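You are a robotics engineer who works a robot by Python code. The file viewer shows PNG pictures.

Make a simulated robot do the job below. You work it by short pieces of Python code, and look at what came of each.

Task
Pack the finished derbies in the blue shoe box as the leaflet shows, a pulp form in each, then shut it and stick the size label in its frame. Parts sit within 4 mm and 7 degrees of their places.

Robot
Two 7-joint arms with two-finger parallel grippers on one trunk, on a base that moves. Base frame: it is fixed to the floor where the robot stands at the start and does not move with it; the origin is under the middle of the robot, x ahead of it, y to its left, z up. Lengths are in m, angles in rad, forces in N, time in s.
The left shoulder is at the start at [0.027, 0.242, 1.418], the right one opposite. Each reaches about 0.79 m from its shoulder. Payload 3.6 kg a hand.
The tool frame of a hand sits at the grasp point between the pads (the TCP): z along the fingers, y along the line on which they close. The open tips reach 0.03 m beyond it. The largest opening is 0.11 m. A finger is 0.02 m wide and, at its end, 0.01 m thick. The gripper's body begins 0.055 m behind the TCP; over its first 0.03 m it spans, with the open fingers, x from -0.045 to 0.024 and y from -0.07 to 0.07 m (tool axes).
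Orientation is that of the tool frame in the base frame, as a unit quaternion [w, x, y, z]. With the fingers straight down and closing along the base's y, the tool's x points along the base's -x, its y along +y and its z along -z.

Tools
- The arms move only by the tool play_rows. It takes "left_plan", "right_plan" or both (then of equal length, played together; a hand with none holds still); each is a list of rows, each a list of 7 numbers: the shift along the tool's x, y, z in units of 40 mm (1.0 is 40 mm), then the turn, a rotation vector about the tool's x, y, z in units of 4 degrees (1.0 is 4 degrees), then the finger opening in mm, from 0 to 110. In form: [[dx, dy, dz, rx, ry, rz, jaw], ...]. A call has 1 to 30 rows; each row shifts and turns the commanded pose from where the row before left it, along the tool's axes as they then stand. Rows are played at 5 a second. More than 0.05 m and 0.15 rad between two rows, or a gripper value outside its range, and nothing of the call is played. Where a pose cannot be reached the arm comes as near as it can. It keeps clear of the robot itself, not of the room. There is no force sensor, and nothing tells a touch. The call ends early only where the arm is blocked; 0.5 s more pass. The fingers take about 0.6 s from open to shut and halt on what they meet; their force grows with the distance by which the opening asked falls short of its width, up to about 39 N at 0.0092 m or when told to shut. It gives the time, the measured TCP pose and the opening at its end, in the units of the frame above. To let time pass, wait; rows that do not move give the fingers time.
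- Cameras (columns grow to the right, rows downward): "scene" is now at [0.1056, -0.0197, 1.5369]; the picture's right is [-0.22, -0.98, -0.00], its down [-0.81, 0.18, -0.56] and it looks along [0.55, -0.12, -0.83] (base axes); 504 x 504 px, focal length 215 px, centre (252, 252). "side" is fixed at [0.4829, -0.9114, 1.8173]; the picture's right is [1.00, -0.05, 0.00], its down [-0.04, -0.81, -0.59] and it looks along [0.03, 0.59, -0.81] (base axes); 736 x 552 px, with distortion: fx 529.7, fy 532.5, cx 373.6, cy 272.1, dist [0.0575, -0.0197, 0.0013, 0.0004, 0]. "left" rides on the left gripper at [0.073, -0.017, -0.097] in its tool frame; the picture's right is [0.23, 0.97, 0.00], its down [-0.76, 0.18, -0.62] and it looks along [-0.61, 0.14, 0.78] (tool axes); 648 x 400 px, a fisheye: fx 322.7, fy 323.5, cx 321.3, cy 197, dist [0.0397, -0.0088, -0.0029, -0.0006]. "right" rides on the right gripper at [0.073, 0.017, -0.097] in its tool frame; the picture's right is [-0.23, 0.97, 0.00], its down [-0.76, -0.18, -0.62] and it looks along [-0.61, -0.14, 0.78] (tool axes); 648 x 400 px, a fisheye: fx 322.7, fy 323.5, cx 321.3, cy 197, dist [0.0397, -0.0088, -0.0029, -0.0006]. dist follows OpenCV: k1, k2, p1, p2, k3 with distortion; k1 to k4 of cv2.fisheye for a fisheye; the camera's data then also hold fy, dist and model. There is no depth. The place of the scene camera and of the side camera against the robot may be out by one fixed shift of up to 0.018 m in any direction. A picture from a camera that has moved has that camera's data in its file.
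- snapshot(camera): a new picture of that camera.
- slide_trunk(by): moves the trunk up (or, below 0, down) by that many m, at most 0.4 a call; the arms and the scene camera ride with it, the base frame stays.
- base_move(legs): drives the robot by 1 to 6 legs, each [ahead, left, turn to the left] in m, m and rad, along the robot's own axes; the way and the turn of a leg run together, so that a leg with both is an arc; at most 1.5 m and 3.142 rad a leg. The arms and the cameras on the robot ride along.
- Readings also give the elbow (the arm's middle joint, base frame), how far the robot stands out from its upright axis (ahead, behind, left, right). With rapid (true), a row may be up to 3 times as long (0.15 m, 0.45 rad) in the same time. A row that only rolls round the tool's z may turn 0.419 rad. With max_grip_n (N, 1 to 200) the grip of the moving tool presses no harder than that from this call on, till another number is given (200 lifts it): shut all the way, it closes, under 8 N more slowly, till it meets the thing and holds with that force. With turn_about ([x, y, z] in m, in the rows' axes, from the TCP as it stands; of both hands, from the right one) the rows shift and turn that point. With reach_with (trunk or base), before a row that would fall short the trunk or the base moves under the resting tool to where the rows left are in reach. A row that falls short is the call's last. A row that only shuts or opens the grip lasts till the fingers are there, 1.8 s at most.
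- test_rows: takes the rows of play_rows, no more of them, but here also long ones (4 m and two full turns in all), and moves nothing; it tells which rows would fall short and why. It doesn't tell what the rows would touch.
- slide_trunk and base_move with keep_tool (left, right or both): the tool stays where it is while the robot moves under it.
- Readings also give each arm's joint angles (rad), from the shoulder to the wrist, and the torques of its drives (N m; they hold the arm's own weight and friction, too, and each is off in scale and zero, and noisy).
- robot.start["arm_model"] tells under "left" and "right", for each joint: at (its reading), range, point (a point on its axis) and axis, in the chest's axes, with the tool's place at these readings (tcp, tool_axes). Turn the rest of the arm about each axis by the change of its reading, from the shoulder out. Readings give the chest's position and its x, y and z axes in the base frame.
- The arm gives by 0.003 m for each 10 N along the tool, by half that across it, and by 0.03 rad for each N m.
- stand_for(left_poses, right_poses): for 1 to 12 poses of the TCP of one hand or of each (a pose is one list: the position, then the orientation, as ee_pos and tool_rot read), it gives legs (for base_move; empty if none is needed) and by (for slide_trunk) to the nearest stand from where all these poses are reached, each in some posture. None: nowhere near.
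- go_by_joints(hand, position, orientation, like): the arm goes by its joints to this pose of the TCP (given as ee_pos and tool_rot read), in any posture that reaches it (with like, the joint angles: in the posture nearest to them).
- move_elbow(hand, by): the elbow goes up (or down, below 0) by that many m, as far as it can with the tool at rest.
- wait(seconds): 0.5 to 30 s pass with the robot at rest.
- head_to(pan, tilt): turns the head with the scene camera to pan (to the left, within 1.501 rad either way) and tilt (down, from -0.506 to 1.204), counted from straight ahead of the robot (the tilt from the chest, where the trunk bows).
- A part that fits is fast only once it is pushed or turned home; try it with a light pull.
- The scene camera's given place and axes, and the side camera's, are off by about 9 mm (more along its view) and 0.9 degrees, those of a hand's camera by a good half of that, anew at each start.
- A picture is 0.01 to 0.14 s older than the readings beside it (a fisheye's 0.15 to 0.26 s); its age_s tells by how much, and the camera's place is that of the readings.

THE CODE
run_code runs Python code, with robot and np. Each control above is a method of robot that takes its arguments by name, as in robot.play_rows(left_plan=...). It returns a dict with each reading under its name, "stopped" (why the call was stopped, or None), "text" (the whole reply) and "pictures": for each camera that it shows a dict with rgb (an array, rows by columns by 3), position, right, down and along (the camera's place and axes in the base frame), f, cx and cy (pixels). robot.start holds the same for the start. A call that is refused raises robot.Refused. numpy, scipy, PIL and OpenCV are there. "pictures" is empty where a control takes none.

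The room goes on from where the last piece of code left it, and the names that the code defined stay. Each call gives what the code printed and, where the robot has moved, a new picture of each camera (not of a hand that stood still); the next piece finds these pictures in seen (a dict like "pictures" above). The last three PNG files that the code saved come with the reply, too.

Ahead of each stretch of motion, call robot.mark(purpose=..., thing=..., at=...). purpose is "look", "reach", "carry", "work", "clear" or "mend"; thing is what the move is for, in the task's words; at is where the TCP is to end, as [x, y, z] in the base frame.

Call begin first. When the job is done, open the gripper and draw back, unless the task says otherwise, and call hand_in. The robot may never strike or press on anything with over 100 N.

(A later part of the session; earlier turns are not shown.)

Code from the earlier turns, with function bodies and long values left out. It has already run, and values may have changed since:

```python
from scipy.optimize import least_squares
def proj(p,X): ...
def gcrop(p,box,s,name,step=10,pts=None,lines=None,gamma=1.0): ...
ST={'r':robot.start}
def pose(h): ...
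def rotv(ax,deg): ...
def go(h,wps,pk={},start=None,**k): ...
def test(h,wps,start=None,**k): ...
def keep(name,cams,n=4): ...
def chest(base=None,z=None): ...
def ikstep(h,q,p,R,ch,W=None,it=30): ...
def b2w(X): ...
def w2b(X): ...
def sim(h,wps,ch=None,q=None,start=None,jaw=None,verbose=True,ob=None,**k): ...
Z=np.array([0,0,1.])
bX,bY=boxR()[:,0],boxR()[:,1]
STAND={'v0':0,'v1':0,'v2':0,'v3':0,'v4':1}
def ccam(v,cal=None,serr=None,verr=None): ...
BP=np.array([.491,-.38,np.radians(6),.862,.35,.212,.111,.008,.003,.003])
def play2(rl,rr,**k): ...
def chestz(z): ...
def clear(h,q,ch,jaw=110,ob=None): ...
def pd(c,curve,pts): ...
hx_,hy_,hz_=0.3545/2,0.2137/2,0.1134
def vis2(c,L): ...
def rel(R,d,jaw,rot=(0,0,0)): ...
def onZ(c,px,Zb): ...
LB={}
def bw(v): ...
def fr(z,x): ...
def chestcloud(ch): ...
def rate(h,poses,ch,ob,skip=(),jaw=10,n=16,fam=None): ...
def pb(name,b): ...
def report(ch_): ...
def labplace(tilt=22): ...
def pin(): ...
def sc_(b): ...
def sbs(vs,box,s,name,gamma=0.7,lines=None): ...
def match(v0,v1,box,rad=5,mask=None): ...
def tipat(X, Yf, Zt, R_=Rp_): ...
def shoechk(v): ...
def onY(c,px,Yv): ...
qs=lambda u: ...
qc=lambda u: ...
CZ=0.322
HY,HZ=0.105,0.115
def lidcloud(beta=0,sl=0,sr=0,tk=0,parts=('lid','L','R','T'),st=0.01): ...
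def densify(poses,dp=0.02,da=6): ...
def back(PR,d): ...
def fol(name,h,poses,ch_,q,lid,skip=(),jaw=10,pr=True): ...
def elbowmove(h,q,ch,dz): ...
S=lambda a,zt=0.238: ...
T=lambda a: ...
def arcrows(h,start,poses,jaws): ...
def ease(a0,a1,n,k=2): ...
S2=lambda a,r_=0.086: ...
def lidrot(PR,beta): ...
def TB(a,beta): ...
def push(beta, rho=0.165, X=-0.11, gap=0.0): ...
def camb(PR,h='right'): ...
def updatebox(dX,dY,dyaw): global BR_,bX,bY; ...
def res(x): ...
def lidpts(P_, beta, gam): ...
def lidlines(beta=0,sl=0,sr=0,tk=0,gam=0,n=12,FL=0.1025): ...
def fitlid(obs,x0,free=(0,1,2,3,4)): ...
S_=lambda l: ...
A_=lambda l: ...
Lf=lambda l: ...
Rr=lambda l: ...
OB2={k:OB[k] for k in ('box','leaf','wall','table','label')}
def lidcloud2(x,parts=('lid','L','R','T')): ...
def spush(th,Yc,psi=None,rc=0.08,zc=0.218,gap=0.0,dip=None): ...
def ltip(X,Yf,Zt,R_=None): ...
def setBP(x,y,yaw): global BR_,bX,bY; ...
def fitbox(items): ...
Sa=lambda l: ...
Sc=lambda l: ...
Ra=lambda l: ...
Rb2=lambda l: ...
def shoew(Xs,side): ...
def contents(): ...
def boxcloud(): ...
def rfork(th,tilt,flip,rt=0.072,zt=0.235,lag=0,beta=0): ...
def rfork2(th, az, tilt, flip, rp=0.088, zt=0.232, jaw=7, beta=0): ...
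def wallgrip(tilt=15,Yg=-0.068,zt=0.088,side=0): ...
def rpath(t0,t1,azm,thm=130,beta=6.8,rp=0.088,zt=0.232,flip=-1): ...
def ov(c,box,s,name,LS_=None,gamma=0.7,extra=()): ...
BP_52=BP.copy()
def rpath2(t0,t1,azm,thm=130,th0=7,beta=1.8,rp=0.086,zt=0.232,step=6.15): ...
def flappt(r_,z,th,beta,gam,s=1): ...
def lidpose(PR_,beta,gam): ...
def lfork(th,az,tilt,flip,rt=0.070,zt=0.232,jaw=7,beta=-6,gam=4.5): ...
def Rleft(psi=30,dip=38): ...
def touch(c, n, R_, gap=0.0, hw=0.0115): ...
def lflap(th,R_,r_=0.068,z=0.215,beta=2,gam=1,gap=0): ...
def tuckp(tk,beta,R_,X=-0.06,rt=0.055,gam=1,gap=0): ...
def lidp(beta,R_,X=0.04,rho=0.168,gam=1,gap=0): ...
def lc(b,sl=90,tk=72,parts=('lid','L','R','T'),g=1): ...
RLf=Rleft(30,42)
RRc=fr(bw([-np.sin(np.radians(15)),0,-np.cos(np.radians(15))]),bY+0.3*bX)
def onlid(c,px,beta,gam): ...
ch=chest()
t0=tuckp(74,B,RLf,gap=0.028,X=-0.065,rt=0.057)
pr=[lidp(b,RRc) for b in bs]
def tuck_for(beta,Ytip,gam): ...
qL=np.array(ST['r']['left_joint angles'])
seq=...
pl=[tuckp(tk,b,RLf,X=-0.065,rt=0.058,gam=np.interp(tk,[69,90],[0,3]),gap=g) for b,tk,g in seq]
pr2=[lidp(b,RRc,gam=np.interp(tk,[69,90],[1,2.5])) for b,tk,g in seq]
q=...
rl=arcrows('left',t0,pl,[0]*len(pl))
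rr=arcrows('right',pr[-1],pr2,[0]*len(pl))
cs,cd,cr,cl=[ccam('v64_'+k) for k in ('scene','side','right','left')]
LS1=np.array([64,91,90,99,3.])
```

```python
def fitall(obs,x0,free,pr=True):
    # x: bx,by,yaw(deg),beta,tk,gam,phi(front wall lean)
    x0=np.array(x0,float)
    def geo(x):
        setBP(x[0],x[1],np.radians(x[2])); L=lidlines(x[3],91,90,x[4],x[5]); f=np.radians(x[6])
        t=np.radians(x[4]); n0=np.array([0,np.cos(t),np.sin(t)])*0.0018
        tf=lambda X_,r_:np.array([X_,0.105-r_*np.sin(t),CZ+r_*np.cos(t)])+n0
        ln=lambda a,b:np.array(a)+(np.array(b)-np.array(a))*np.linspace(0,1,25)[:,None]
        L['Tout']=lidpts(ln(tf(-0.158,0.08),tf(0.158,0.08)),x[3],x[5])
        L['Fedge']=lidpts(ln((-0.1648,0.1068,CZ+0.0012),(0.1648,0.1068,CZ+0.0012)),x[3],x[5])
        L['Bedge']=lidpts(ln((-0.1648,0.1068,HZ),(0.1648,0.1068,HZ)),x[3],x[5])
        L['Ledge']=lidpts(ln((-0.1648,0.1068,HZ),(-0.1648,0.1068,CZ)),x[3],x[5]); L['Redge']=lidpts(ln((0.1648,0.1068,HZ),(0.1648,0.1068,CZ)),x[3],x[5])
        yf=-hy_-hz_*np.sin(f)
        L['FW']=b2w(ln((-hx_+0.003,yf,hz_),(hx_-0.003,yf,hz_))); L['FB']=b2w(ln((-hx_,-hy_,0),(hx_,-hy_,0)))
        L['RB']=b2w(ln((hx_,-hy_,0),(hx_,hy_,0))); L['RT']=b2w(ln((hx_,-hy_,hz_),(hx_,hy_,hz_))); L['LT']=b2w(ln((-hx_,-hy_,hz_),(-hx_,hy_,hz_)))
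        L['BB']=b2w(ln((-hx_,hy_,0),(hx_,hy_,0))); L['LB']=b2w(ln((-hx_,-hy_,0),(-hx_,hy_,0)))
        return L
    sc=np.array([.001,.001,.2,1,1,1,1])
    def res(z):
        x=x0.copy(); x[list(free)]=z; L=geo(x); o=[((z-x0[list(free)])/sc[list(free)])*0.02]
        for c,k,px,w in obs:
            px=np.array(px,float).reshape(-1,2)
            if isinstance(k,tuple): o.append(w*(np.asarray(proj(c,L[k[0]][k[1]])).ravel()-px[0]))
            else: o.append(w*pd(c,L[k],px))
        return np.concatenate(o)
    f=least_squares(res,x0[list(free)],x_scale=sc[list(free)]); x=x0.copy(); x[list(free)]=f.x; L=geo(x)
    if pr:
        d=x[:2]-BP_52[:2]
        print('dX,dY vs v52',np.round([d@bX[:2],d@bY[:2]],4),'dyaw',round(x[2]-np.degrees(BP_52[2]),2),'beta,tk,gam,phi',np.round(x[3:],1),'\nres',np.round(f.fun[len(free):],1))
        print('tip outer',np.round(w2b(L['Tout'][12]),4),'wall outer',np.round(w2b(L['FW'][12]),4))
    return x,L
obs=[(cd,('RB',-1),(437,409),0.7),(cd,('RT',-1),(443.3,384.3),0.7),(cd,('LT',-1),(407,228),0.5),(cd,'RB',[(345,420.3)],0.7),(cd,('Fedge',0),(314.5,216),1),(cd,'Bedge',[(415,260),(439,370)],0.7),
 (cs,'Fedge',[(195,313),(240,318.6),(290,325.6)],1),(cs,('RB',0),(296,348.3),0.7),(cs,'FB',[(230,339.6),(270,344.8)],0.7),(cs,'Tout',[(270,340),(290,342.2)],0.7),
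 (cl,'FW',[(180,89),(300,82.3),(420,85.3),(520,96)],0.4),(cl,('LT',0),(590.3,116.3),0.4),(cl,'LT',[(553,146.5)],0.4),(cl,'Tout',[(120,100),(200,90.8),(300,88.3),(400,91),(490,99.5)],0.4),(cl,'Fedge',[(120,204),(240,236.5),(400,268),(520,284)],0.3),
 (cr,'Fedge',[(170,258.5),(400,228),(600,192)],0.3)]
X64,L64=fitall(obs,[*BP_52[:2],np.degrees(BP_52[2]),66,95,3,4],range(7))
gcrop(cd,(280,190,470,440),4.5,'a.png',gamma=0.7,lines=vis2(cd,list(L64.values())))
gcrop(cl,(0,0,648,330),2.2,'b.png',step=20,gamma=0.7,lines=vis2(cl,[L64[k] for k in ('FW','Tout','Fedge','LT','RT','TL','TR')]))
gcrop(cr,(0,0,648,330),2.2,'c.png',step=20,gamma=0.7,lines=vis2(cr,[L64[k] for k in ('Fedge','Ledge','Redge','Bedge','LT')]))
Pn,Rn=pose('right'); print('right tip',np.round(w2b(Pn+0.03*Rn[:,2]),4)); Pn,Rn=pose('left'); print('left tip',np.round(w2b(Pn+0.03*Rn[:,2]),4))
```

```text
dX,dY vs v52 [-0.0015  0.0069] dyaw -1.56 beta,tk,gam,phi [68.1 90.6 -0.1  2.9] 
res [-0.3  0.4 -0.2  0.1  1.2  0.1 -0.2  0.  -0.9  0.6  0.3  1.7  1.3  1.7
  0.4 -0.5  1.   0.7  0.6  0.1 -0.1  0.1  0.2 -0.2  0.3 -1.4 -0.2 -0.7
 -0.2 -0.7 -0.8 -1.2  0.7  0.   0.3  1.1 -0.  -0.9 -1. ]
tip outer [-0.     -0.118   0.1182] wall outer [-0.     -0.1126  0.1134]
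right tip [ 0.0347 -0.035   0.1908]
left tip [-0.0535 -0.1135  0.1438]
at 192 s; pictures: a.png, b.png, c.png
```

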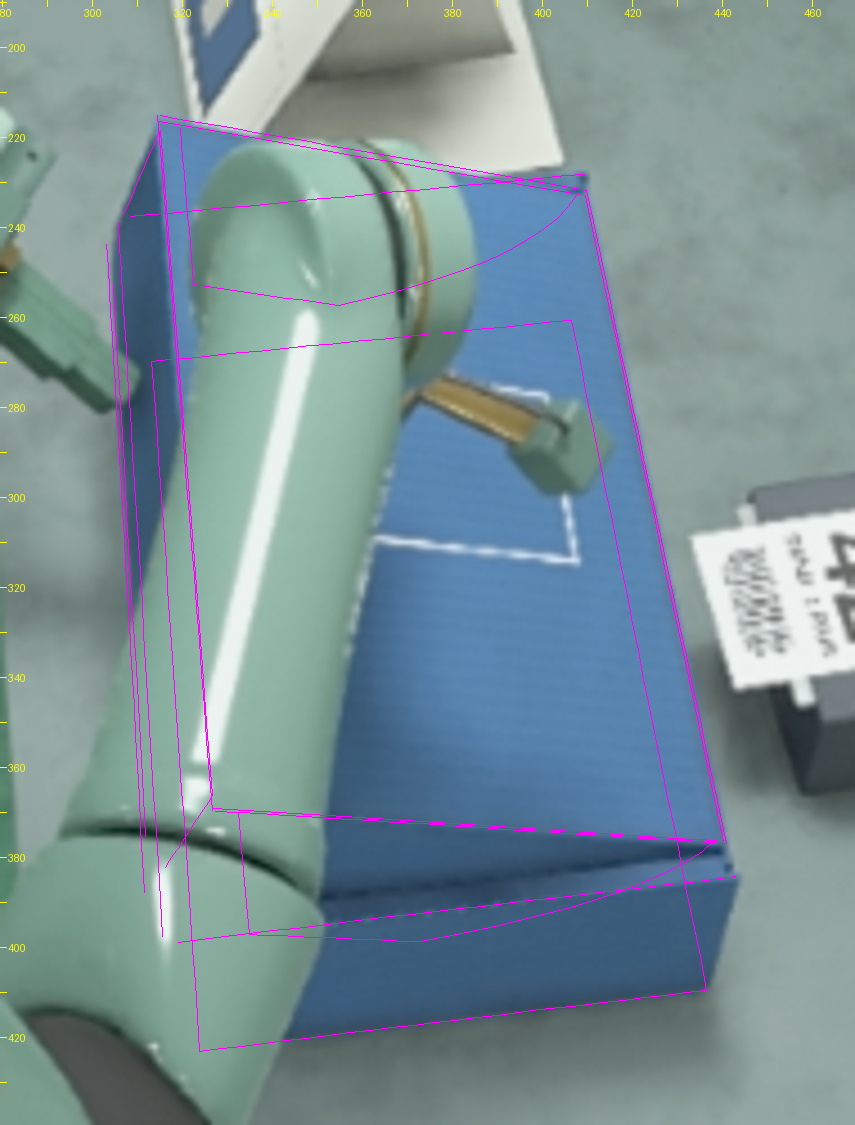

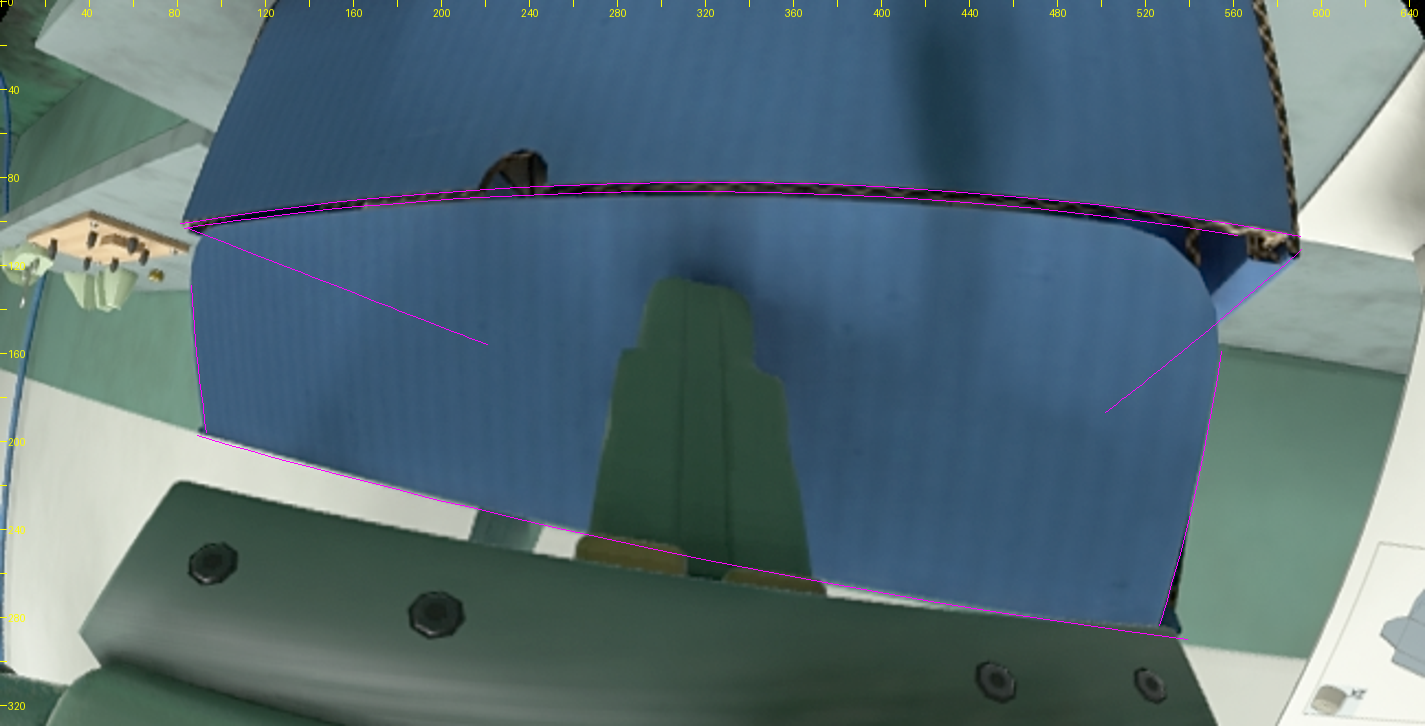

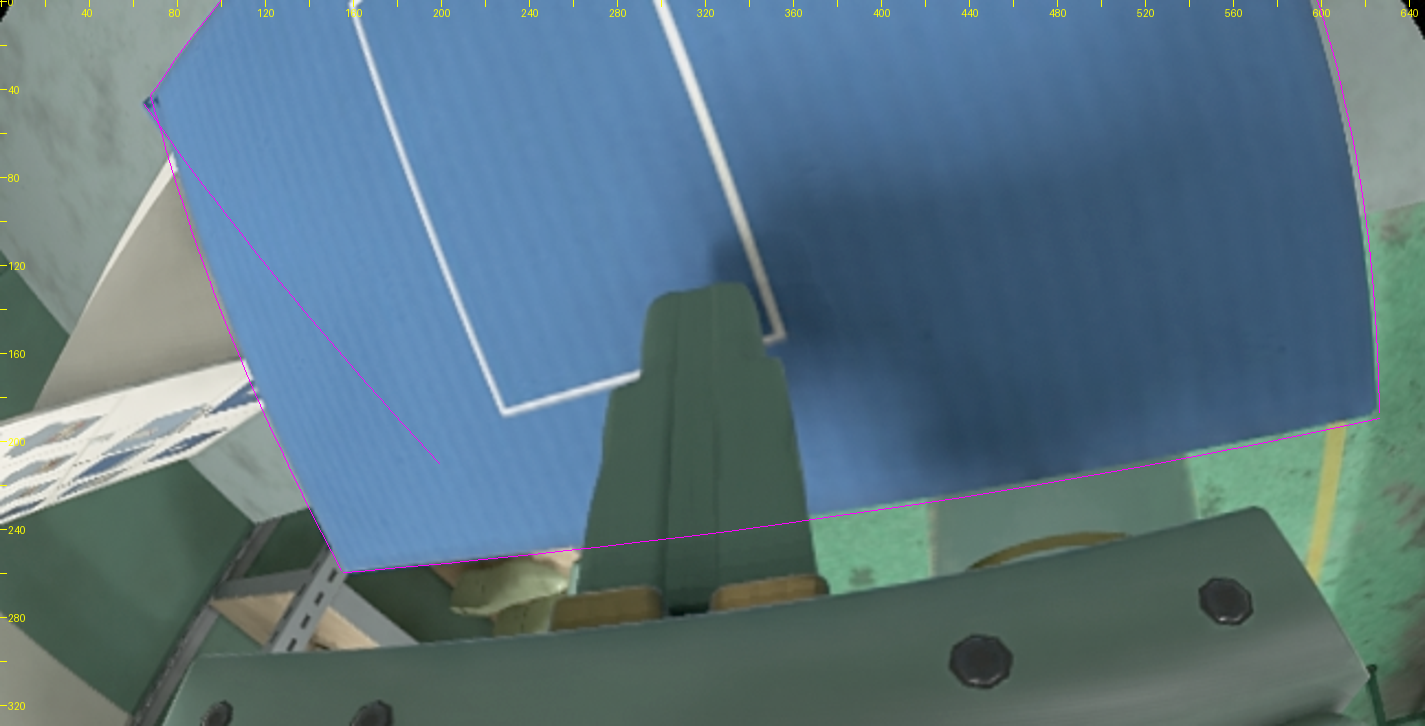

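```python
BP_64=BP.copy(); OB2['box']=boxcloud()
PL,RL=pose('left'); PR,RR=pose('right'); qL=np.array(ST['r']['left_joint angles']); qR=np.array(ST['r']['right_joint angles'])
print({k:np.round(w2b(np.array(v)),4) for k,v in LB.items()} if isinstance(LB,dict) else np.round([w2b(v) for v in LB],4))
def Rback(side=20,fw=0,yw=0): return fr(bw([-np.sin(np.radians(side)),np.sin(np.radians(fw)),-np.cos(np.radians(side))]),rotv(Z,-yw)@bY)
def backp(R_,X=-0.055,gap=0.012,zt=0.094):
    return b2w(np.array([X,hy_+0.0115+gap,zt]))-0.03*R_[:,2],R_
for dz in (0.06,0.08,0.10,0.12):
    c2=chestz(1.533-dz); print(dz)
    q=qL
    for z in np.linspace(1.533,1.533-dz,6): q,e=ikstep('left',q,PL,RL,chestz(z))
    fol('left','left',[(PL,RL),(PL-[0,0,0.016],RL)],c2,q,None,skip=('fing-box',),jaw=3)
    for side in (15,25):
        Rb=Rback(side,4); T=backp(Rb); up=(T[0]+[0,0,dz],Rb)
        q,*_=fol('over','right',[(PR,RR),(PR+[0,0,0.01],RR),up],chest(),qR,lc(68,tk=91),jaw=3)
        q,*_=fol('down','right',[T,(T[0]-0.025*bY,Rb)],c2,q,lc(68,tk=91),skip=('fing-box','fing-lid'),jaw=3)
```

```text
{'farR': array([0.0699, 0.2468, 0.073 ]), 'farL': array([-0.0064,  0.2417,  0.0727]), 'freeR': array([0.0773, 0.1325, 0.0729]), 'freeL': array([0.0033, 0.1283, 0.0745]), 'blkFR': array([0.0877, 0.274 , 0.0704])}
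0.06
  left     err 0.0000 lim 0.53 dq 0.06 [-0.1  0.5 -0.9  1.9  0.3 -0.7  0.3] [(0.051, 'wrist-chest'), (0.065, 'fore-chest')]
  over     err 0.0000 lim 0.44 dq 0.17 [ 0.7  0.  -0.9  0.8  1.1 -1.2 -1.9] [(0.013, 'fing-lid'), (0.039, 'fing-box')]
  down     err 0.0000 lim 0.46 dq 0.09 [ 0.7  0.1 -0.9  1.   1.  -1.3 -1.8] [(0.03, 'body-lid'), (0.047, 'body-box')]
  over     err 0.0000 lim 0.53 dq 0.15 [ 0.7  0.1 -0.8  0.9  1.1 -1.1 -2. ] [(0.013, 'fing-lid'), (0.038, 'fing-box')]
  down     err 0.0001 lim 0.54 dq 0.07 [ 0.6  0.2 -0.9  1.   1.1 -1.2 -1.9] [(0.016, 'body-lid'), (0.033, 'body-box')]
0.08
  left     err 0.0000 lim 0.46 dq 0.06 [-0.1  0.5 -0.9  2.   0.4 -0.8  0.3] [(0.042, 'wrist-chest'), (0.056, 'fore-chest')]
  over     err 0.0000 lim 0.48 dq 0.14 [ 0.7  0.1 -0.9  0.9  1.1 -1.3 -1.8] [(0.013, 'fing-lid'), (0.059, 'fing-box')]
  down     err 0.0000 lim 0.49 dq 0.08 [ 0.7  0.1 -0.9  1.1  1.1 -1.4 -1.7] [(0.03, 'body-lid'), (0.047, 'body-box')]
  over     err 0.0000 lim 0.56 dq 0.12 [ 0.7  0.2 -0.8  1.   1.1 -1.2 -2. ] [(0.013, 'fing-lid'), (0.057, 'fing-box')]
  down     err 0.0001 lim 0.57 dq 0.07 [ 0.6  0.2 -0.9  1.1  1.1 -1.2 -1.9] [(0.016, 'body-lid'), (0.033, 'body-box')]
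0.1
  left     err 0.0000 lim 0.39 dq 0.06 [-0.1  0.5 -0.8  2.1  0.4 -0.9  0.3] [(0.03, 'wrist-chest'), (0.044, 'fore-chest')]
  over     err 0.0000 lim 0.51 dq 0.12 [ 0.7  0.1 -0.9  1.   1.1 -1.4 -1.8] [(0.013, 'fing-lid'), (0.069, 'body-lid')]
  down     err 0.0000 lim 0.52 dq 0.07 [ 0.7  0.1 -0.9  1.1  1.1 -1.5 -1.7] [(0.03, 'body-lid'), (0.047, 'body-box')]
  over     err 0.0000 lim 0.59 dq 0.11 [ 0.7  0.2 -0.8  1.1  1.2 -1.3 -1.9] [(0.013, 'fing-lid'), (0.069, 'body-lid')]
  down     err 0.0001 lim 0.59 dq 0.06 [ 0.6  0.2 -0.8  1.2  1.1 -1.3 -1.8] [(0.016, 'body-lid'), (0.033, 'body-box')]
0.12
  left     err 0.0000 lim 0.32 dq 0.06 [-0.1  0.6 -0.8  2.1  0.4 -0.9  0.4] [(0.021, 'wrist-chest'), (0.035, 'fore-chest')]
  over     err 0.0000 lim 0.53 dq 0.11 [ 0.7  0.1 -0.9  1.1  1.1 -1.5 -1.7] [(0.013, 'fing-lid'), (0.069, 'body-lid')]
  down     err 0.0000 lim 0.54 dq 0.06 [ 0.7  0.2 -0.9  1.2  1.1 -1.6 -1.6] [(0.03, 'body-lid'), (0.047, 'body-box')]
  over     err 0.0000 lim 0.61 dq 0.09 [ 0.7  0.2 -0.8  1.1  1.2 -1.3 -1.8] [(0.013, 'fing-lid'), (0.069, 'body-lid')]
  down     err 0.0001 lim 0.62 dq 0.06 [ 0.6  0.2 -0.8  1.3  1.1 -1.4 -1.7] [(0.016, 'body-lid'), (0.033, 'body-box')]
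at 192 s; pictures: none, as the robot has not moved
```

```python
for side,fw in ((15,4),(22,4),(22,10),(28,8)):
    Rb=Rback(side,fw); T=backp(Rb,X=-0.05,zt=0.098)
    wr=[(b2w(np.array([-0.005,0.06,0.205])),None,0),(T[0]+[0,0,0.045]+0.004*bY,Rb,0),(*T,0)]
    print(side,fw); sim('right',wr,ob={**OB2,'lid':lc(68,tk=91),'chest':chestcloud(chest())},blend=0.03,v=0.035); test('right',wr,blend=0.03,v=0.035)
```

```text
15 4
9 rows err 0.0095 lim 0.23 dq 0.36 q [ 0.8  -0.09 -1.01  0.33  1.14 -0.94 -2.18] elbow [ 0.456 -0.538  1.329] [('fing-lid', 0.004, 8), ('fing-box', 0.005, 8), ('upper-chest', 0.01, 7), ('body-lid', 0.041, 8), ('fing-label', 0.05, 8)]
9 rows: right hand would fall short: row 9 (row 9: the arm is stretched; short by 0.011 m and 0.0 rad; the last pose is in reach with the trunk moved by -0.1 m; with reach_with the robot looks for a place from which the rows are in reach)
22 4
9 rows err 0.0001 lim 0.27 dq 0.27 q [ 0.77 -0.08 -0.82  0.3   1.17 -0.86 -2.42] elbow [ 0.458 -0.545  1.325] [('fing-lid', 0.01, 8), ('fing-box', 0.01, 8), ('upper-chest', 0.014, 8), ('body-lid', 0.034, 8), ('body-box', 0.041, 8)]
9 rows: every row is in reach
22 10
9 rows err 0.0001 lim 0.42 dq 0.20 q [ 0.67  0.02 -0.9   0.61  0.97 -0.84 -2.13] elbow [ 0.45  -0.583  1.298] [('fing-lid', 0.007, 8), ('fing-box', 0.007, 8), ('upper-chest', 0.02, 8), ('body-lid', 0.027, 8), ('body-box', 0.039, 8)]
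9 rows: every row is in reach
28 8
9 rows err 0.0001 lim 0.44 dq 0.26 q [ 0.65  0.04 -0.83  0.59  1.12 -0.79 -2.34] elbow [ 0.45  -0.591  1.295] [('fing-lid', 0.008, 8), ('fing-box', 0.008, 8), ('upper-chest', 0.021, 8), ('body-lid', 0.022, 8), ('body-box', 0.031, 8)]
9 rows: every row is in reach
at 192 s; pictures: scene, side
```

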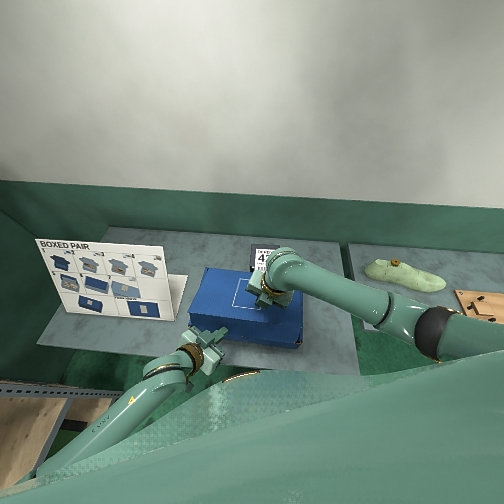

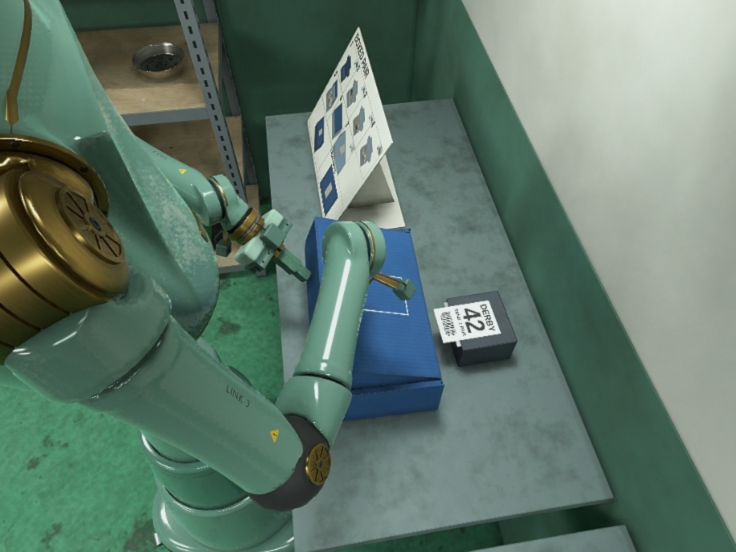

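```python
Rb=Rback(22,10); T=backp(Rb,X=-0.05,zt=0.098,gap=0.013)
wr=[(b2w(np.array([-0.005,0.06,0.205])),None,0),(T[0]+[0,0,0.045]+0.004*bY,Rb,0),(*T,0)]
robot.mark(purpose='reach',thing='back of the blue shoe box, to steady it while tucking',at=[float(v) for v in T[0]])
r=go('right',wr,blend=0.03,v=0.032)
STAND['v65']=3; keep('v65',['right','side','scene','left'])
cs,cd,cr,cl=[ccam('v65_'+k) for k in ('scene','side','right','left')]
gcrop(cr,(0,0,648,330),2.2,'c.png',step=20,gamma=0.7,lines=vis2(cr,[L64[k] for k in ('Fedge','Ledge','Redge','Bedge','LT','BB','RT','RB')]))
gcrop(cl,(0,0,648,330),2.2,'b.png',step=20,gamma=0.7,lines=vis2(cl,[L64[k] for k in ('FW','Tout','Fedge','LT','RT','TL','TR')]))
```

```text
t 194.5 stopped: None base [0.1465, -0.4755, 0.44] chest [0.149, -0.4754, 1.5332]
right [0.6388, -0.3172, 0.9758] [-0.192, 0.978, 0.02, 0.077] open 0.0 elbow [0.4514, -0.5736, 1.302] q [0.688, -0.002, -0.908, 0.548, 0.986, -0.815, -2.161] tq [12.87, -2.21, 1.68, 4.9, 0.06, 0.18, 0.04]
at 194 s; pictures: scene, right, side, c.png, b.png
```

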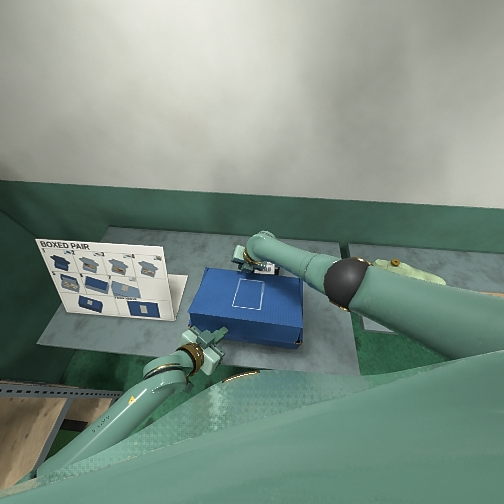

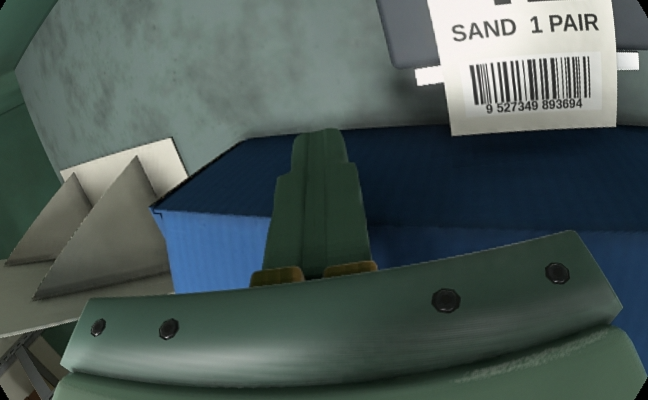

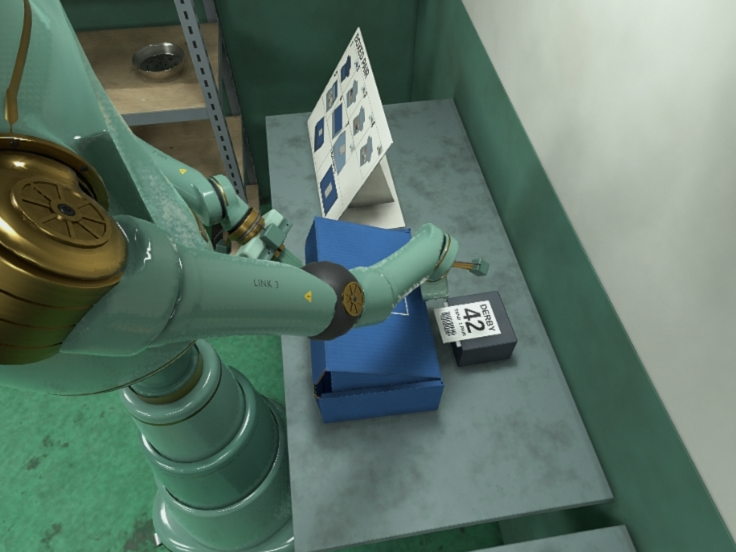

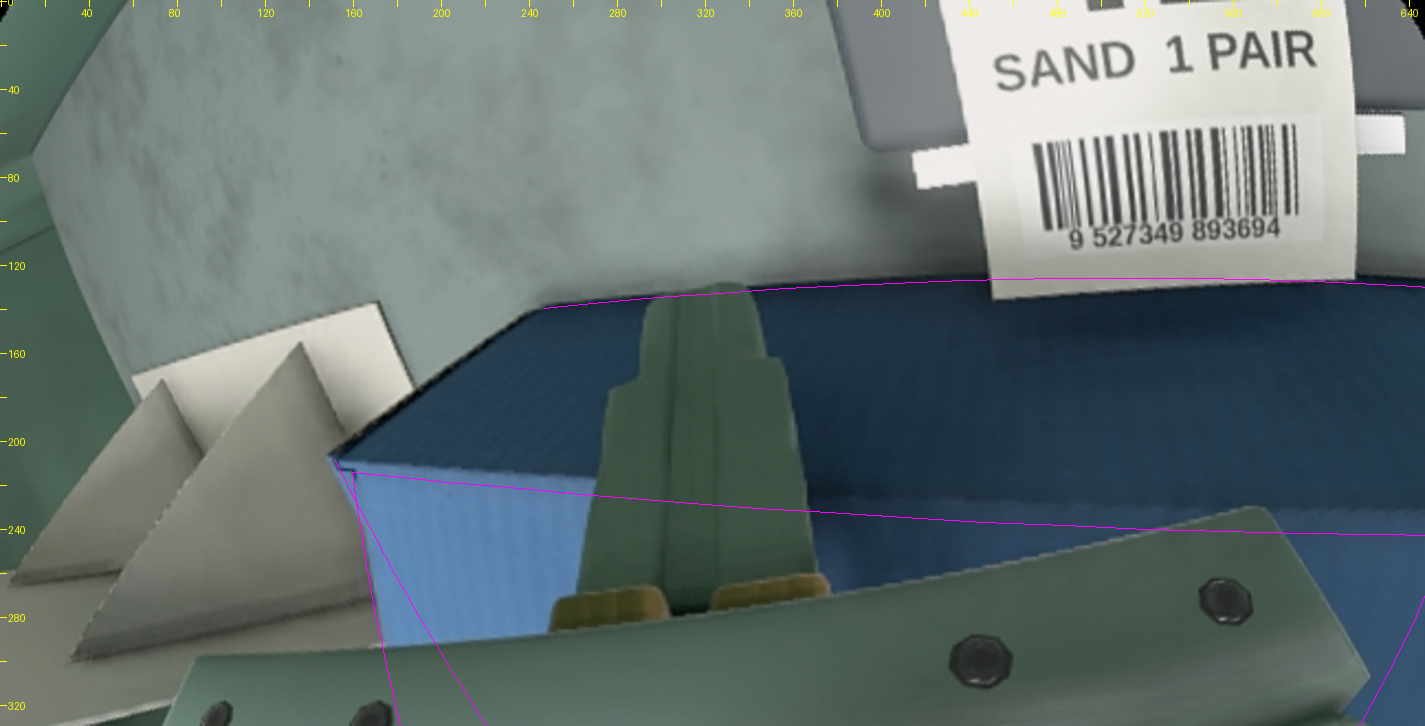

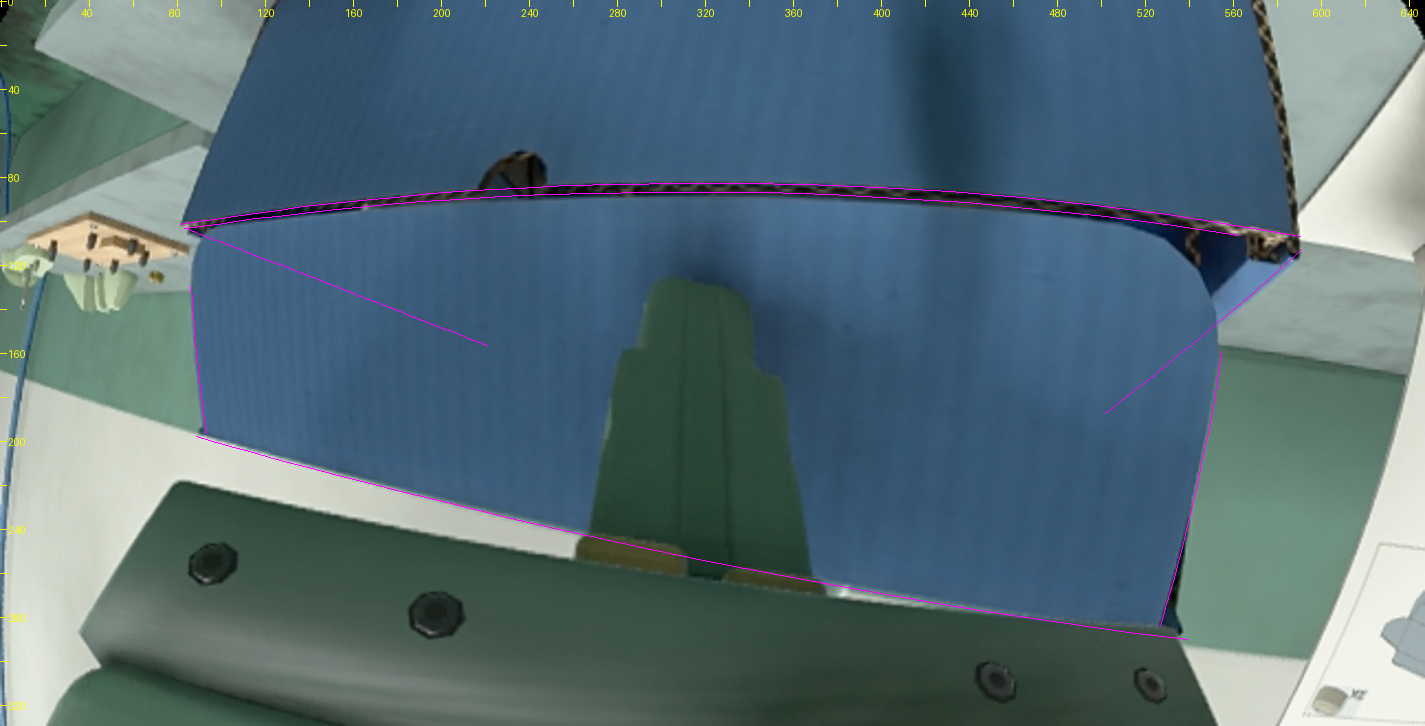

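```python
PL,RL=pose('left'); PR,RR=pose('right')
dR=-0.0215*bY; dL=np.array([0,0,0.003])
robot.mark(purpose='work',thing='tuck flap: turn it in behind the front wall, box steadied from behind',at=[float(v) for v in PR+dR])
f=[0.3,0.3,0.25,0.15]
r=play2([rel(RL,dL*k,0) for k in f],[rel(RR,dR*k,0) for k in f])
STAND['v66']=3; keep('v66',['right','side','scene','left'])
cs,cd,cr,cl=[ccam('v66_'+k) for k in ('scene','side','right','left')]
gcrop(cl,(60,40,620,310),2.8,'a.png',gamma=0.6); gcrop(cd,(295,200,455,430),4.5,'b.png',gamma=0.7); gcrop(cs,(180,260,310,355),10,'c.png',gamma=0.7)
```

```text
t 195.6 stopped: None base [0.1466, -0.4755, 0.44] chest [0.1495, -0.4749, 1.5346]
left [0.3777, -0.314, 1.0189] [0.397, 0.194, 0.893, -0.087] open 0.0001 elbow [0.0066, -0.1383, 1.2468] q [-0.084, 0.489, -0.902, 1.754, 0.3, -0.555, 0.237] tq [7.37, 0.12, 3.69, 5.16, -0.2, 0.75, 0.01]
right [0.6222, -0.3203, 0.9765] [-0.192, 0.978, 0.019, 0.081] open 0.0 elbow [0.4456, -0.599, 1.2884] q [0.618, 0.061, -0.932, 0.738, 0.902, -0.874, -2.002] tq [6.8, -5.51, 0.35, 5.44, 1.25, -0.62, 0.07]
at 196 s; pictures: scene, right, side, a.png, b.png, c.png
```

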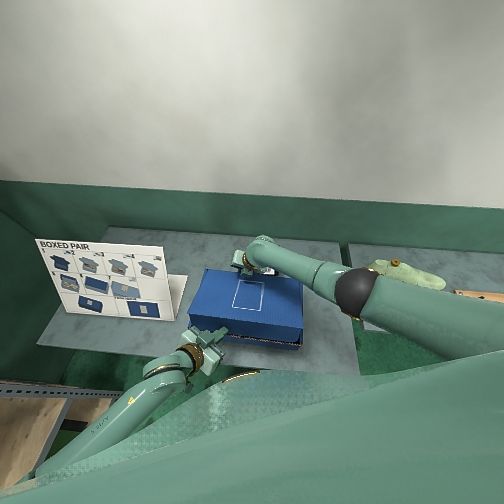

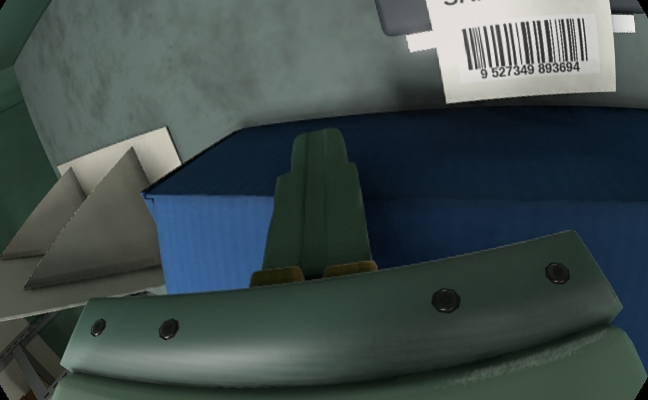

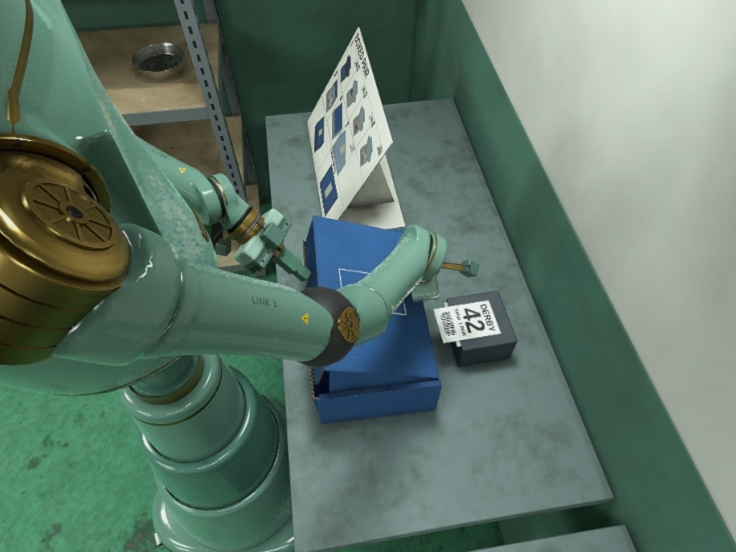

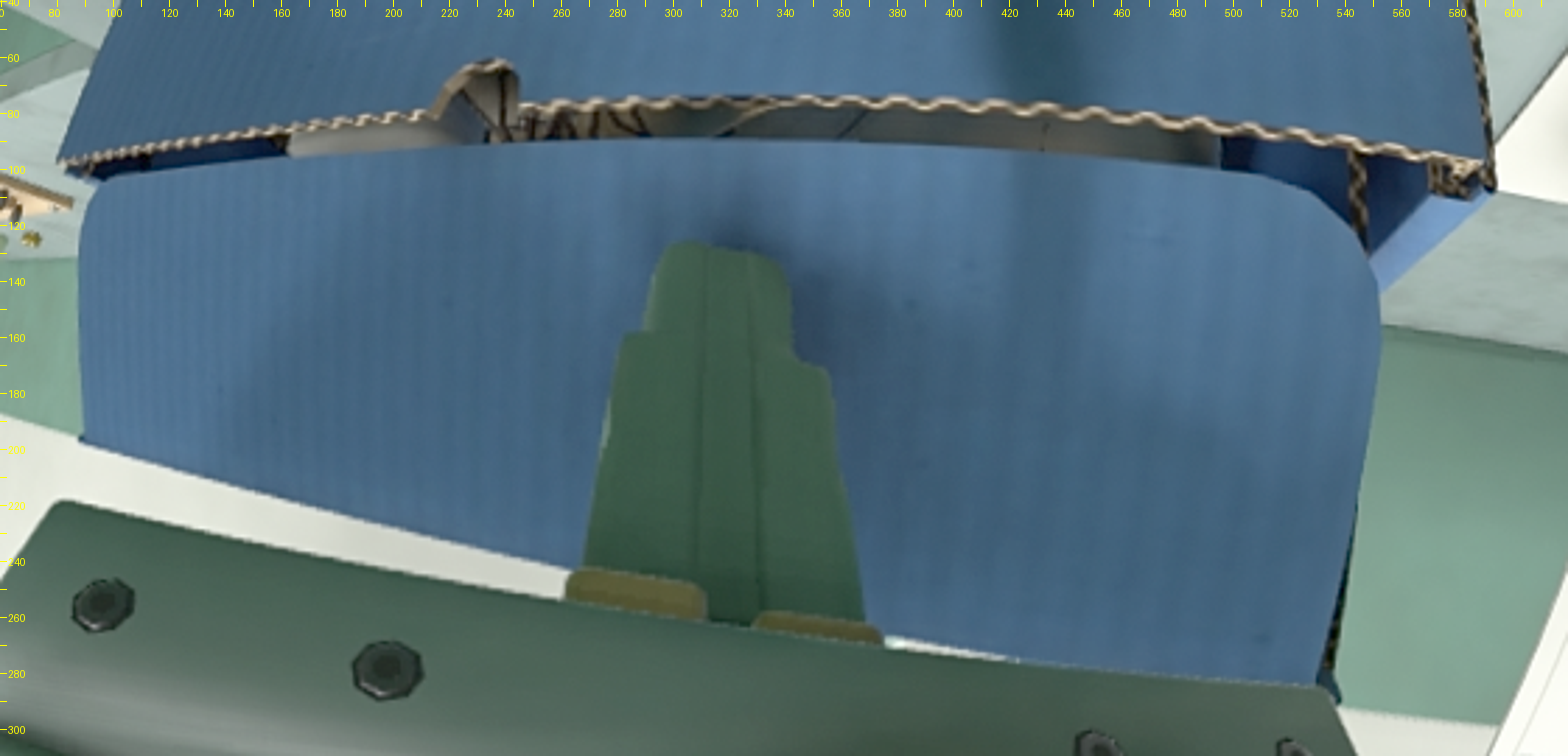

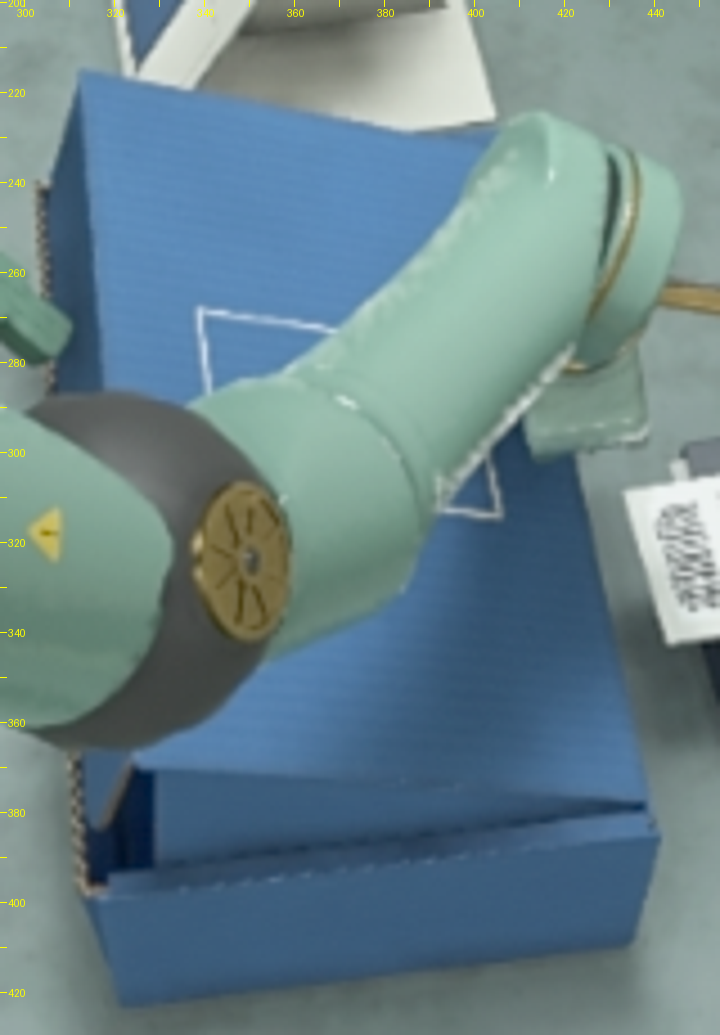

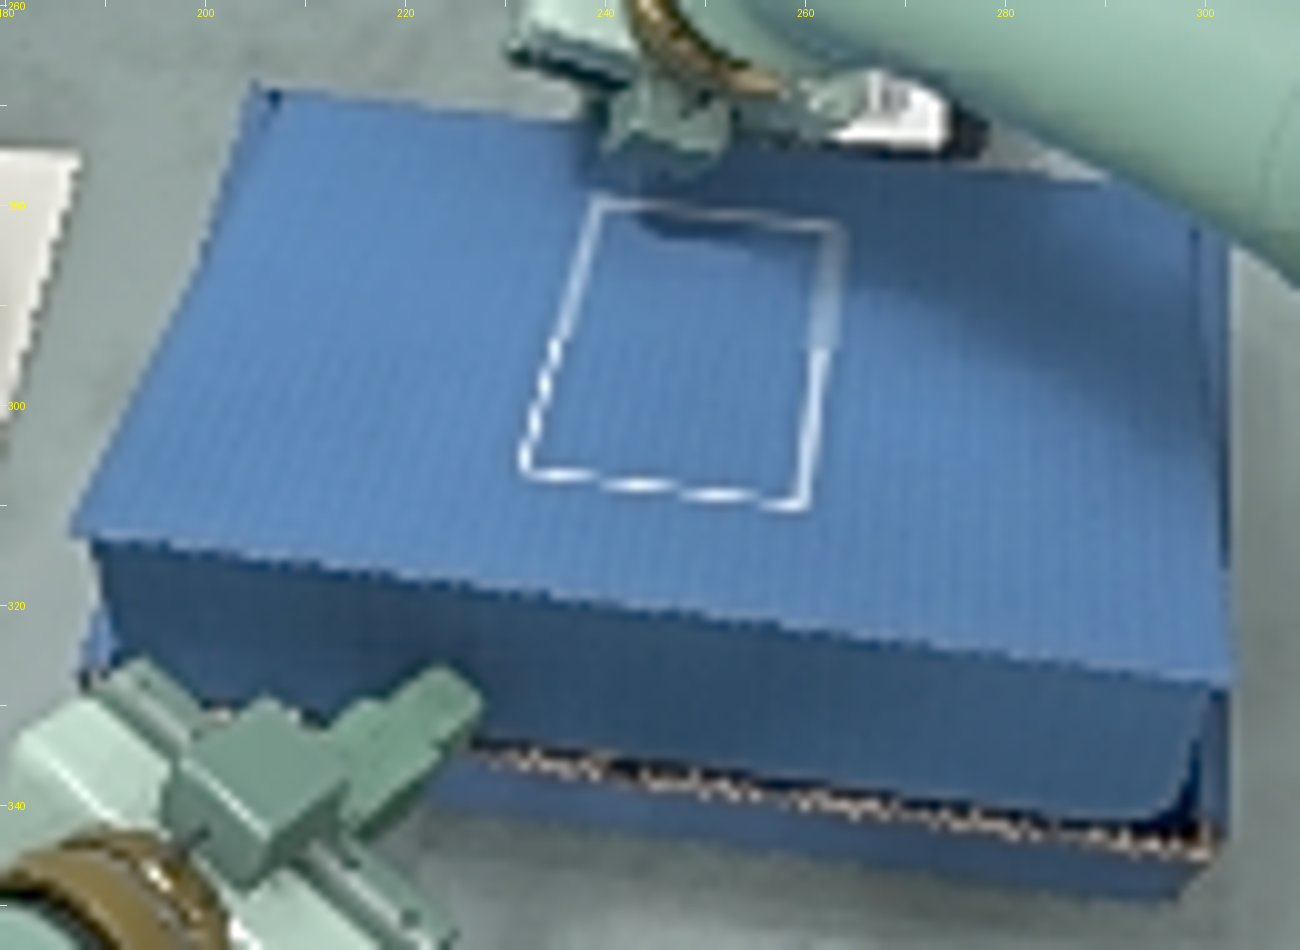

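```python
obs=[(cd,('RB',-1),(435,409.2),0.7),(cd,('RT',-1),(441,385),0.7),(cd,('RB',0),(321,423),0.7),(cd,('Fedge',0),(312.3,215.2),1),(cd,'Bedge',[(426,320),(436,368)],0.7),(cd,'Tout',[(305.3,246),(305.8,262)],0.7),(cd,('FW',-1),(311.7,398),0.7),(cd,'FW',[(302.3,245)],0.7),
 (cs,'Fedge',[(195,313.7),(240,319.5),(290,326.5)],1),(cs,('RB',0),(296,349.3),0.7),(cs,'FB',[(230,341),(270,346.2)],0.7),(cs,'Tout',[(245,335.8),(290,341.5)],0.7),(cs,'FW',[(232,336.6),(280,343.3)],0.7),
 (cl,'FW',[(180,82),(300,73.3),(420,75.8),(520,84.7)],0.4),(cl,('LT',0),(594,107.5),0.4),(cl,'LT',[(553,142)],0.4),(cl,'Tout',[(120,100.3),(200,92),(300,88.6),(400,91.3),(490,99.5)],0.4),(cl,'Fedge',[(120,205),(240,237),(420,275)],0.3)]
X66,L66=fitall(obs,X64,range(7)); BP_66=BP.copy()
Pn,Rn=pose('right'); print('right tip',np.round(w2b(Pn+0.03*Rn[:,2]),4)); Pn,Rn=pose('left'); print('left tip',np.round(w2b(Pn+0.03*Rn[:,2]),4))
print([np.round(w2b(Pn+Rn@np.array([x,y,0.03])),4) for x in (-0.01,0.01) for y in (-0.0115,0.0115)])
```

```text
dX,dY vs v52 [-0.0017  0.0034] dyaw -1.81 beta,tk,gam,phi [66.8 98.  -1.5  3.9] 
res [-0.4  0.5 -0.3 -0.1  0.4  0.   0.2 -1.7 -0.5 -0.6  0.1  0.4  0.1 -0.3
  1.   1.3  0.9  1.   0.2 -0.2  1.2  0.7  0.9  0.4  1.5  1.4 -1.  -0.7
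 -0.8 -0.4 -0.3 -1.2 -0.3 -1.  -0.6 -0.6 -0.6 -0.7  1.1  0.9  0.6]
tip outer [-0.     -0.1109  0.1198] wall outer [ 0.     -0.1146  0.1134]
right tip [-0.0502  0.1196  0.0978]
left tip [-0.0519 -0.1096  0.1475]
[array([-0.0386, -0.1092,  0.1549]), array([-0.0588, -0.0982,  0.1549]), array([-0.045 , -0.121 ,  0.1401]), array([-0.0652, -0.11  ,  0.14  ])]
at 196 s; pictures: none, as the robot has not moved
```

```python
PL,RL=pose('left'); PR,RR=pose('right')
dR=-0.0035*bY; dL=0.0018*bY
f=[0.6,0.4]
r=play2([rel(RL,dL*k,0) for k in f],[rel(RR,dR*k,0) for k in f])
STAND['v67']=3; keep('v67',['right','side','scene','left'])
cs,cd,cr,cl=[ccam('v67_'+k) for k in ('scene','side','right','left')]
gcrop(cl,(60,40,620,310),2.8,'a.png',gamma=0.6); gcrop(cd,(295,200,455,430),4.5,'b.png',gamma=0.7); gcrop(cs,(180,260,310,355),10,'c.png',gamma=0.7)
```

```text
t 196.2 stopped: None base [0.1466, -0.4755, 0.44] chest [0.1501, -0.4765, 1.534]
left [0.3778, -0.3131, 1.0189] [0.396, 0.195, 0.893, -0.087] open 0.0001 elbow [0.0042, -0.1376, 1.2475] q [-0.08, 0.489, -0.904, 1.754, 0.304, -0.559, 0.237] tq [7.54, -0.1, 3.86, 5.64, -0.29, 0.9, -0.01]
right [0.6192, -0.3208, 0.9778] [-0.192, 0.978, 0.019, 0.081] open 0.0 elbow [0.4422, -0.6016, 1.2877] q [0.607, 0.068, -0.934, 0.766, 0.89, -0.885, -1.981] tq [5.72, -6.77, -0.2, 4.74, 1.36, -0.65, 0.04]
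at 196 s; pictures: scene, side, a.png, b.png, c.png
```

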